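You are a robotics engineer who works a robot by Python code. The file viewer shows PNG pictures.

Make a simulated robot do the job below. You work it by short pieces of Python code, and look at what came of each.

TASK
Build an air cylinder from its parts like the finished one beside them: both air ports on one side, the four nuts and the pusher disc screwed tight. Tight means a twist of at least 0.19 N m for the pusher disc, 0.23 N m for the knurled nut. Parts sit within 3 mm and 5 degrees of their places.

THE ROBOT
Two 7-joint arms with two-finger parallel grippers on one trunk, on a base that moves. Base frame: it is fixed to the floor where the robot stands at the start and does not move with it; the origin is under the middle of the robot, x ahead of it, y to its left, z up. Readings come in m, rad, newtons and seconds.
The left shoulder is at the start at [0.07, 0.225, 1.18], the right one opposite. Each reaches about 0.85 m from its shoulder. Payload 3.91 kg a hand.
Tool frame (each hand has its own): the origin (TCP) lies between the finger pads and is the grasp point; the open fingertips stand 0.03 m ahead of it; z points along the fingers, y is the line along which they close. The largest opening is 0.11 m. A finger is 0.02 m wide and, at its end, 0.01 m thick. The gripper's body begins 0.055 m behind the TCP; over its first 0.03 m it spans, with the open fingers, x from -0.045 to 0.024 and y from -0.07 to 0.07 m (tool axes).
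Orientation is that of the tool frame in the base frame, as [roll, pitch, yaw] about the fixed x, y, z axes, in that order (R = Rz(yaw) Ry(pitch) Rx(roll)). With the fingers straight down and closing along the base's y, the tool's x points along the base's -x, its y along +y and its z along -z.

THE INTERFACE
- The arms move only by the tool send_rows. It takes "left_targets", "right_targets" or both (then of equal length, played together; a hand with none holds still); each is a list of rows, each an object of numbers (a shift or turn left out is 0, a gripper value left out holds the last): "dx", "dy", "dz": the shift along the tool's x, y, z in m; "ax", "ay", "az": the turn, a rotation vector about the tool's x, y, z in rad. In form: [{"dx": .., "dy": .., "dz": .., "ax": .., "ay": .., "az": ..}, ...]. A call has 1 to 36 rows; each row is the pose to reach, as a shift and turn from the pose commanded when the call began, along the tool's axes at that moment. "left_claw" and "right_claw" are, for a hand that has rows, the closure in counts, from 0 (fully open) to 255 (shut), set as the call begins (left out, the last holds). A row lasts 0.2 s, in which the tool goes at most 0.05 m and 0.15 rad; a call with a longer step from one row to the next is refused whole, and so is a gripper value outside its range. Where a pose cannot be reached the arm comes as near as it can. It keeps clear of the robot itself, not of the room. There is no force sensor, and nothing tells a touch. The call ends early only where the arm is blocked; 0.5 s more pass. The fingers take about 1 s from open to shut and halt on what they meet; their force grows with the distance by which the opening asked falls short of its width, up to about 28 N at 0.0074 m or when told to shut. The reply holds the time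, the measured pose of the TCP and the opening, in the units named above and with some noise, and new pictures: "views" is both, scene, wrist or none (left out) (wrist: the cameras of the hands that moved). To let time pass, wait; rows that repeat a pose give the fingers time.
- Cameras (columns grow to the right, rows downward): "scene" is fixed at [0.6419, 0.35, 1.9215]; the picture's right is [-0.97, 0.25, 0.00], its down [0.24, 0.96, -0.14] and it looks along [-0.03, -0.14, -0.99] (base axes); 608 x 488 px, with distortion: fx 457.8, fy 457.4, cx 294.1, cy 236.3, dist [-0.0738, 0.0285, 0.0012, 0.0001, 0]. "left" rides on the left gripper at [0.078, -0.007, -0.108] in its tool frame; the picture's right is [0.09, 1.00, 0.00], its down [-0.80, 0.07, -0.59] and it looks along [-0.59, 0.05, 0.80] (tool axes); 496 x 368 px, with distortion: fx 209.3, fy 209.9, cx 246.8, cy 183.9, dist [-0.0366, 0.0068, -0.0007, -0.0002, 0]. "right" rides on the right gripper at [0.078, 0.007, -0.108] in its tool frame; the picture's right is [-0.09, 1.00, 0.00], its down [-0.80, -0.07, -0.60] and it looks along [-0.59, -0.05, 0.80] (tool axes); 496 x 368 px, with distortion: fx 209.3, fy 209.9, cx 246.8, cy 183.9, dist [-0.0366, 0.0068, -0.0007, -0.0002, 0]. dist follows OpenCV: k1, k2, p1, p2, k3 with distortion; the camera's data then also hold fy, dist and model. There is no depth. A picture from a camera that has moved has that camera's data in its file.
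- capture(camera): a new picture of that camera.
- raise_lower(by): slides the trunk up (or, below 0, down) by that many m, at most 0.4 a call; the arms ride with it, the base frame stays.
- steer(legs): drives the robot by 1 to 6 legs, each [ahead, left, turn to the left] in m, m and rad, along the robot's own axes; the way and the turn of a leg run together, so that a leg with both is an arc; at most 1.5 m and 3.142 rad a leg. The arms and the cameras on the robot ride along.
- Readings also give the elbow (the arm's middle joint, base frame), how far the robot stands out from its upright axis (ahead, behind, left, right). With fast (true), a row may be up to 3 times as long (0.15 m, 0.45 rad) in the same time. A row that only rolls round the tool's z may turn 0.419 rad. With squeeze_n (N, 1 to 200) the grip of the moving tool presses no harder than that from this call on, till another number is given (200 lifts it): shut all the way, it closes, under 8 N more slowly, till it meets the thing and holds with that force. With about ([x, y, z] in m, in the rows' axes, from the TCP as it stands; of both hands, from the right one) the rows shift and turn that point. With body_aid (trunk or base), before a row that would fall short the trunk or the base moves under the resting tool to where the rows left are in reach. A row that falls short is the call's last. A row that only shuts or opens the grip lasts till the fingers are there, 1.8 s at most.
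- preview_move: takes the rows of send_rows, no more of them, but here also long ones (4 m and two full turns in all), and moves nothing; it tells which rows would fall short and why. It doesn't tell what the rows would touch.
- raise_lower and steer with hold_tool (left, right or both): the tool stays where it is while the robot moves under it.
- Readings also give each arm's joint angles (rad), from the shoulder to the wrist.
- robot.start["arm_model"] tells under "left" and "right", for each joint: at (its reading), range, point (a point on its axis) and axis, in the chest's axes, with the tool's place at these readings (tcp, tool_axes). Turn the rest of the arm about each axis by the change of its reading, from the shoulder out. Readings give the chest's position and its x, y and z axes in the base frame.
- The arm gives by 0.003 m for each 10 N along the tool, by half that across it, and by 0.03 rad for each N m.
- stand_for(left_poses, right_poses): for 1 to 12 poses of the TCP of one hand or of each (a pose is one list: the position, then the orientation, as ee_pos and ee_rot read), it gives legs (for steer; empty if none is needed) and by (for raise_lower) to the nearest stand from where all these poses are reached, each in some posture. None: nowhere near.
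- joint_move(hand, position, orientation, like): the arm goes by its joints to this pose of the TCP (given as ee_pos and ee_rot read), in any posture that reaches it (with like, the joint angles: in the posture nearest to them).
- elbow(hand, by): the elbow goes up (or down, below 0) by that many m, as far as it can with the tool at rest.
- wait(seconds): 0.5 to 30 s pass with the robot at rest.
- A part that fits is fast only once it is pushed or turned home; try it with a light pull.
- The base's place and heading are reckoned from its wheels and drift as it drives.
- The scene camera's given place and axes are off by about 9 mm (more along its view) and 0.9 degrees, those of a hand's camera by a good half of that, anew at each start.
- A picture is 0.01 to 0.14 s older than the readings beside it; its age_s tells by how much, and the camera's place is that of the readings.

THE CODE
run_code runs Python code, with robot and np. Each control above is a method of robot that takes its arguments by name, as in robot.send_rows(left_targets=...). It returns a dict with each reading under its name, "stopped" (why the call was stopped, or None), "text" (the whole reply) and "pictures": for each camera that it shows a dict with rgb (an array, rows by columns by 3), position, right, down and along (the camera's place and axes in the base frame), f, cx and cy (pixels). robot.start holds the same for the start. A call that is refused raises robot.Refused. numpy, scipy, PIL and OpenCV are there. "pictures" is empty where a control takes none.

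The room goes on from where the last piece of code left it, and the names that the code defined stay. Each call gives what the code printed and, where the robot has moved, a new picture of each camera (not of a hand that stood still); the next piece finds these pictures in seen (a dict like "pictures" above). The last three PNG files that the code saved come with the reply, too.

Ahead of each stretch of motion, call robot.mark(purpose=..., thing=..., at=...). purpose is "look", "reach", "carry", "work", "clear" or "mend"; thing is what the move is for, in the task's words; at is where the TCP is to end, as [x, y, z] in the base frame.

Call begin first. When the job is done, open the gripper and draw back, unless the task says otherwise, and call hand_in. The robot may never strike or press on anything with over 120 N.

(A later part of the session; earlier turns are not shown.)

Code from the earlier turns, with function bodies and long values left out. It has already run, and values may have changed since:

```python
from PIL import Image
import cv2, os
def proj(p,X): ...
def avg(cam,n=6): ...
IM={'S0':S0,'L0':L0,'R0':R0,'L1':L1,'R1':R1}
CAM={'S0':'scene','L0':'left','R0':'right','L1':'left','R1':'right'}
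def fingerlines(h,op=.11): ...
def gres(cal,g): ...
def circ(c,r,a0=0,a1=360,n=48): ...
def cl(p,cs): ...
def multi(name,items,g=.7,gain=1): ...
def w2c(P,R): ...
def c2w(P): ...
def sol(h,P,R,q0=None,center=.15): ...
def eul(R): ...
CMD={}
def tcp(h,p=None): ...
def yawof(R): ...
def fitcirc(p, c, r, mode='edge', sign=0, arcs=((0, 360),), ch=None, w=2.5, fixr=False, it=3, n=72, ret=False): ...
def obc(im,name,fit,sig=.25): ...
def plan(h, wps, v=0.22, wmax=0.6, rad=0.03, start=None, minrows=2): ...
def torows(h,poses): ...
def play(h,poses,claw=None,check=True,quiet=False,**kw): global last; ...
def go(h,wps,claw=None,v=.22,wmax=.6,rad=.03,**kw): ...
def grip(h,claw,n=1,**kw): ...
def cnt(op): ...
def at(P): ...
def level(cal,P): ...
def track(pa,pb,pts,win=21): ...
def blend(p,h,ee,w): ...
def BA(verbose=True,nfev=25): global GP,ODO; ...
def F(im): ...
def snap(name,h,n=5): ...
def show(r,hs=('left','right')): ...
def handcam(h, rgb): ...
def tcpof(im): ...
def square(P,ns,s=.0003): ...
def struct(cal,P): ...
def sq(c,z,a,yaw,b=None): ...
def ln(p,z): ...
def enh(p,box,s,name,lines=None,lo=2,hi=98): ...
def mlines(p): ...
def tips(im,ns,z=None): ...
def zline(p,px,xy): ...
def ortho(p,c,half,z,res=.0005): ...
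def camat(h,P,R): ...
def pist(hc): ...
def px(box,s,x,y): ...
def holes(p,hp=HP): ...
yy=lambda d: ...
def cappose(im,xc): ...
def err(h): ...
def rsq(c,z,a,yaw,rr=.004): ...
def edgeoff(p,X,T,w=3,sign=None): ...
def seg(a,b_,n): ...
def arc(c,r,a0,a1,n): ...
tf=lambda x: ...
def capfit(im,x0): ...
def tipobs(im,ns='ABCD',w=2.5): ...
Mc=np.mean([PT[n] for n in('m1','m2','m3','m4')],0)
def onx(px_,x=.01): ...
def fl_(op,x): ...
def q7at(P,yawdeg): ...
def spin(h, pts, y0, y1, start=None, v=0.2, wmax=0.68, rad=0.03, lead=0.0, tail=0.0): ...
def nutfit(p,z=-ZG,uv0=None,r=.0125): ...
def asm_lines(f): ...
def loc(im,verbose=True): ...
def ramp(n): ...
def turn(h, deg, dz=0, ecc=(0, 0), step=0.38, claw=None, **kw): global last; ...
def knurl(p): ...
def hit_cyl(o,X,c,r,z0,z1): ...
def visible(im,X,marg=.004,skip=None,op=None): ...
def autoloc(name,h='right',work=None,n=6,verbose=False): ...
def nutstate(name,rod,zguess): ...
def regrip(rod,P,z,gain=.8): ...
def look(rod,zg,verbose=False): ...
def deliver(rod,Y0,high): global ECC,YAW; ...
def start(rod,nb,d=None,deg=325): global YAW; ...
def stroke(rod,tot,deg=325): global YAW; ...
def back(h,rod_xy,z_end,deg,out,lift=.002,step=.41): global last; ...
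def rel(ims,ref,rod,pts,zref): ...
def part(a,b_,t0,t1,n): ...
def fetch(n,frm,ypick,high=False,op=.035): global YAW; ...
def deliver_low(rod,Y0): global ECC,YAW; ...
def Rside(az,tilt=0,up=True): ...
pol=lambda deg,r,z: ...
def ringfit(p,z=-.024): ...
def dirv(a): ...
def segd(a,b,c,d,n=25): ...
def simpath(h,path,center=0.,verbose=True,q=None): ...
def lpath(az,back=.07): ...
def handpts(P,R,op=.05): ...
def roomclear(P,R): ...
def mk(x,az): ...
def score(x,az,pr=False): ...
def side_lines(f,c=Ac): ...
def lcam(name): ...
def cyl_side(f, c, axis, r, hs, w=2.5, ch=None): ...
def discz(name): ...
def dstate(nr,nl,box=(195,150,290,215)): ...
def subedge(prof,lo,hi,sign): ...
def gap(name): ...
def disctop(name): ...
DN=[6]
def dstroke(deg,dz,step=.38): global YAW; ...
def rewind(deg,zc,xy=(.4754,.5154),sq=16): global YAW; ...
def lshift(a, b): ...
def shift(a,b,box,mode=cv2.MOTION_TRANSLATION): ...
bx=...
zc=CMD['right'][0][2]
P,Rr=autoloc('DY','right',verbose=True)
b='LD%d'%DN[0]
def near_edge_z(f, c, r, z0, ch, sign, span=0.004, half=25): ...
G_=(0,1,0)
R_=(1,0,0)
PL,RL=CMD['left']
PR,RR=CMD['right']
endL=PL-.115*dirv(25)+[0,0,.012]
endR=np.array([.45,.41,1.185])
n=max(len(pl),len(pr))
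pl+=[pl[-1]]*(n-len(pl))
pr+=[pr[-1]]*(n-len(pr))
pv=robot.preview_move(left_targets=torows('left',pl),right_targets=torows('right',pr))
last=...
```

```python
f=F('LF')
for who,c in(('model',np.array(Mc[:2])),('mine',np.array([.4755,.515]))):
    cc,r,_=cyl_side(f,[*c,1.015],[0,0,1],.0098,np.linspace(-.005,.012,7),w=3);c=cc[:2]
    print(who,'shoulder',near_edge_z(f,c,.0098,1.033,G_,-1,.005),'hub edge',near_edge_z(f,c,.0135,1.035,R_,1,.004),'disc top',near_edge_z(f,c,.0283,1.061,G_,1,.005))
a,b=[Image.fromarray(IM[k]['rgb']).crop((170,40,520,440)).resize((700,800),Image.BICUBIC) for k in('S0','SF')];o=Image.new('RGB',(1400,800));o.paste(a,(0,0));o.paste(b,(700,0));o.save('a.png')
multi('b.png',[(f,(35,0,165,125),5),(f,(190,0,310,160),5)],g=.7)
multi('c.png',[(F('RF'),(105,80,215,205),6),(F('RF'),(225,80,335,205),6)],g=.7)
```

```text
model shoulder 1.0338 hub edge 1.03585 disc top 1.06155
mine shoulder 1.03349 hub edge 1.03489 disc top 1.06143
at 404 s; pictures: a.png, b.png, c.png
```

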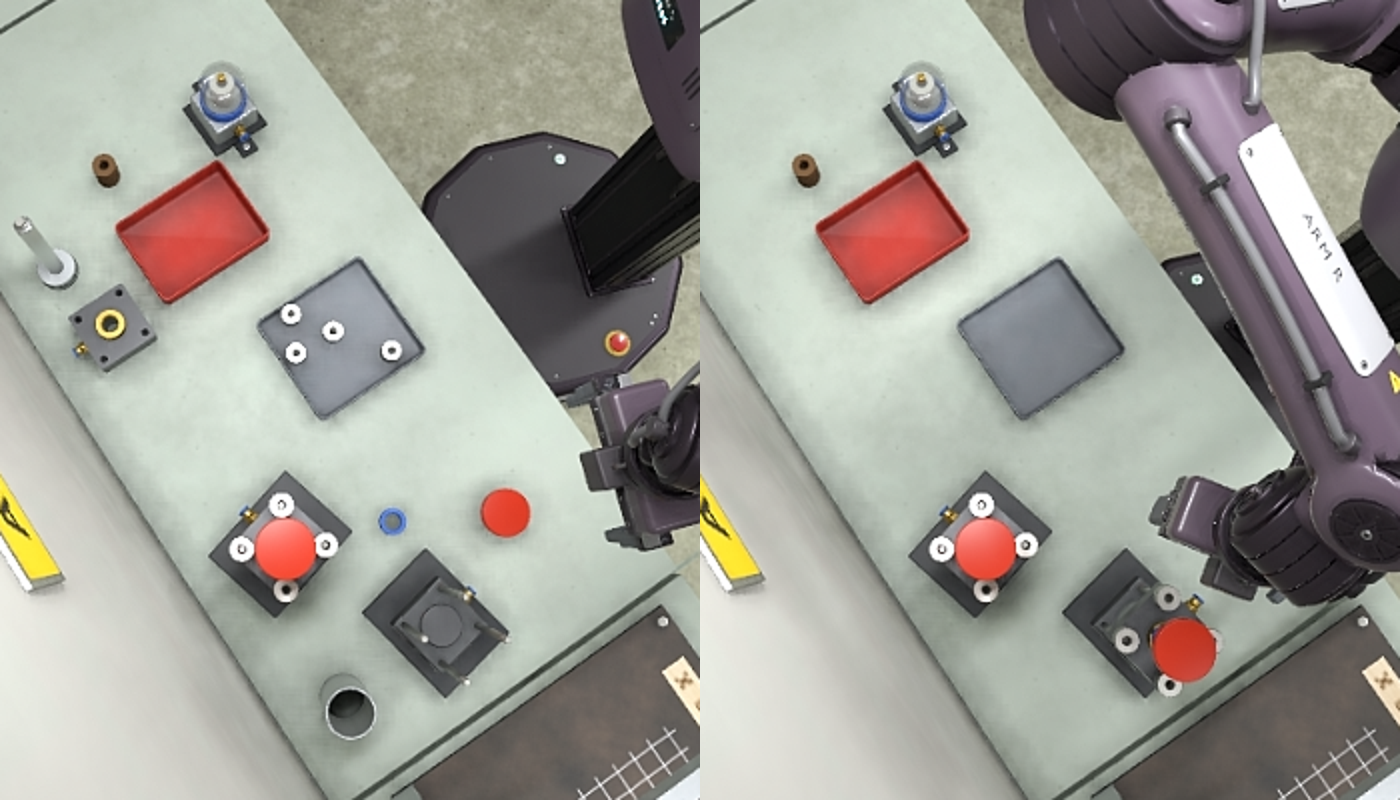

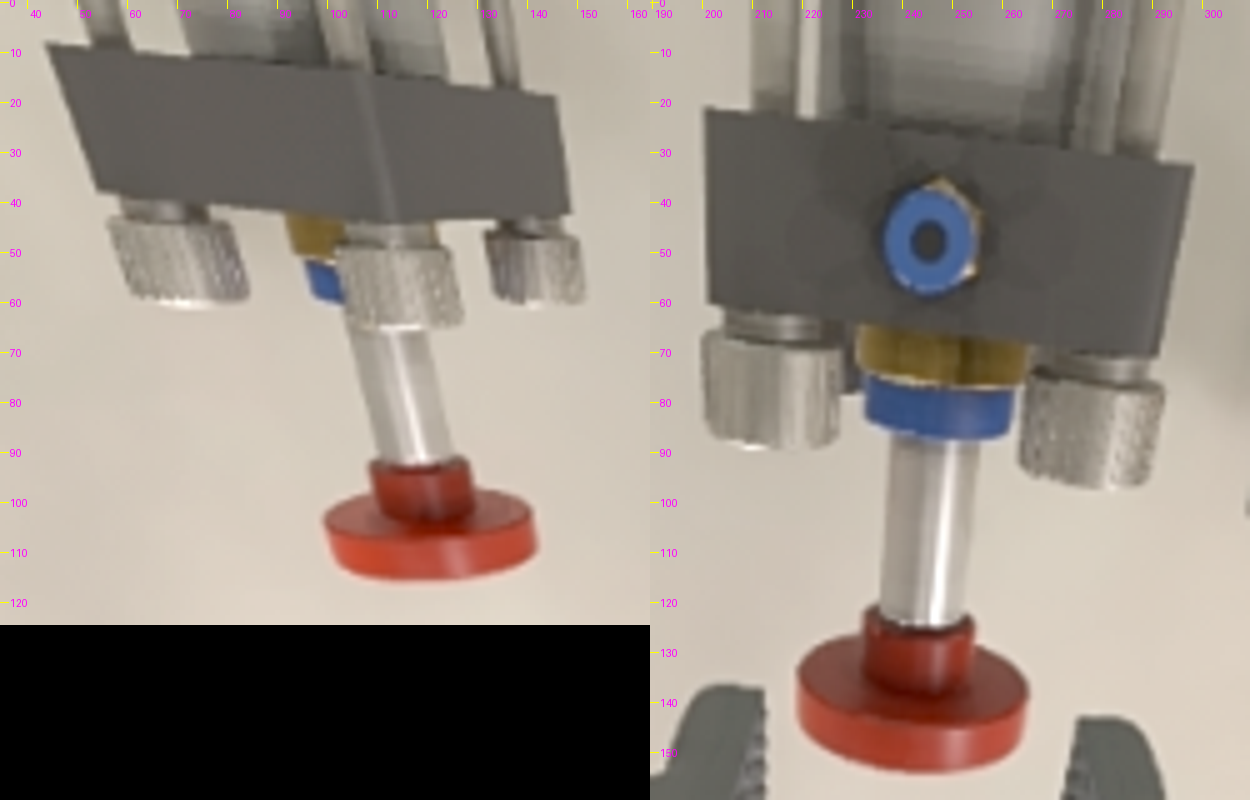

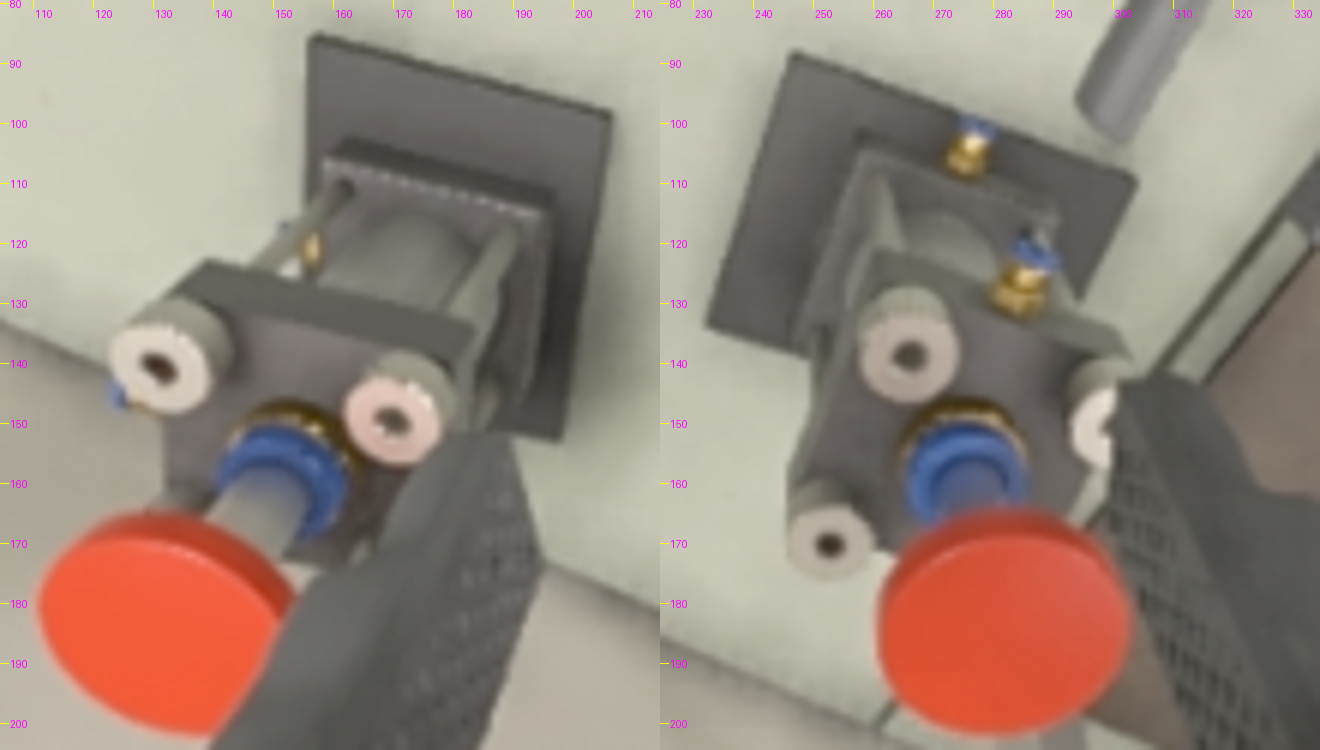

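Request:
hand_in()

```text
Handed in.
```

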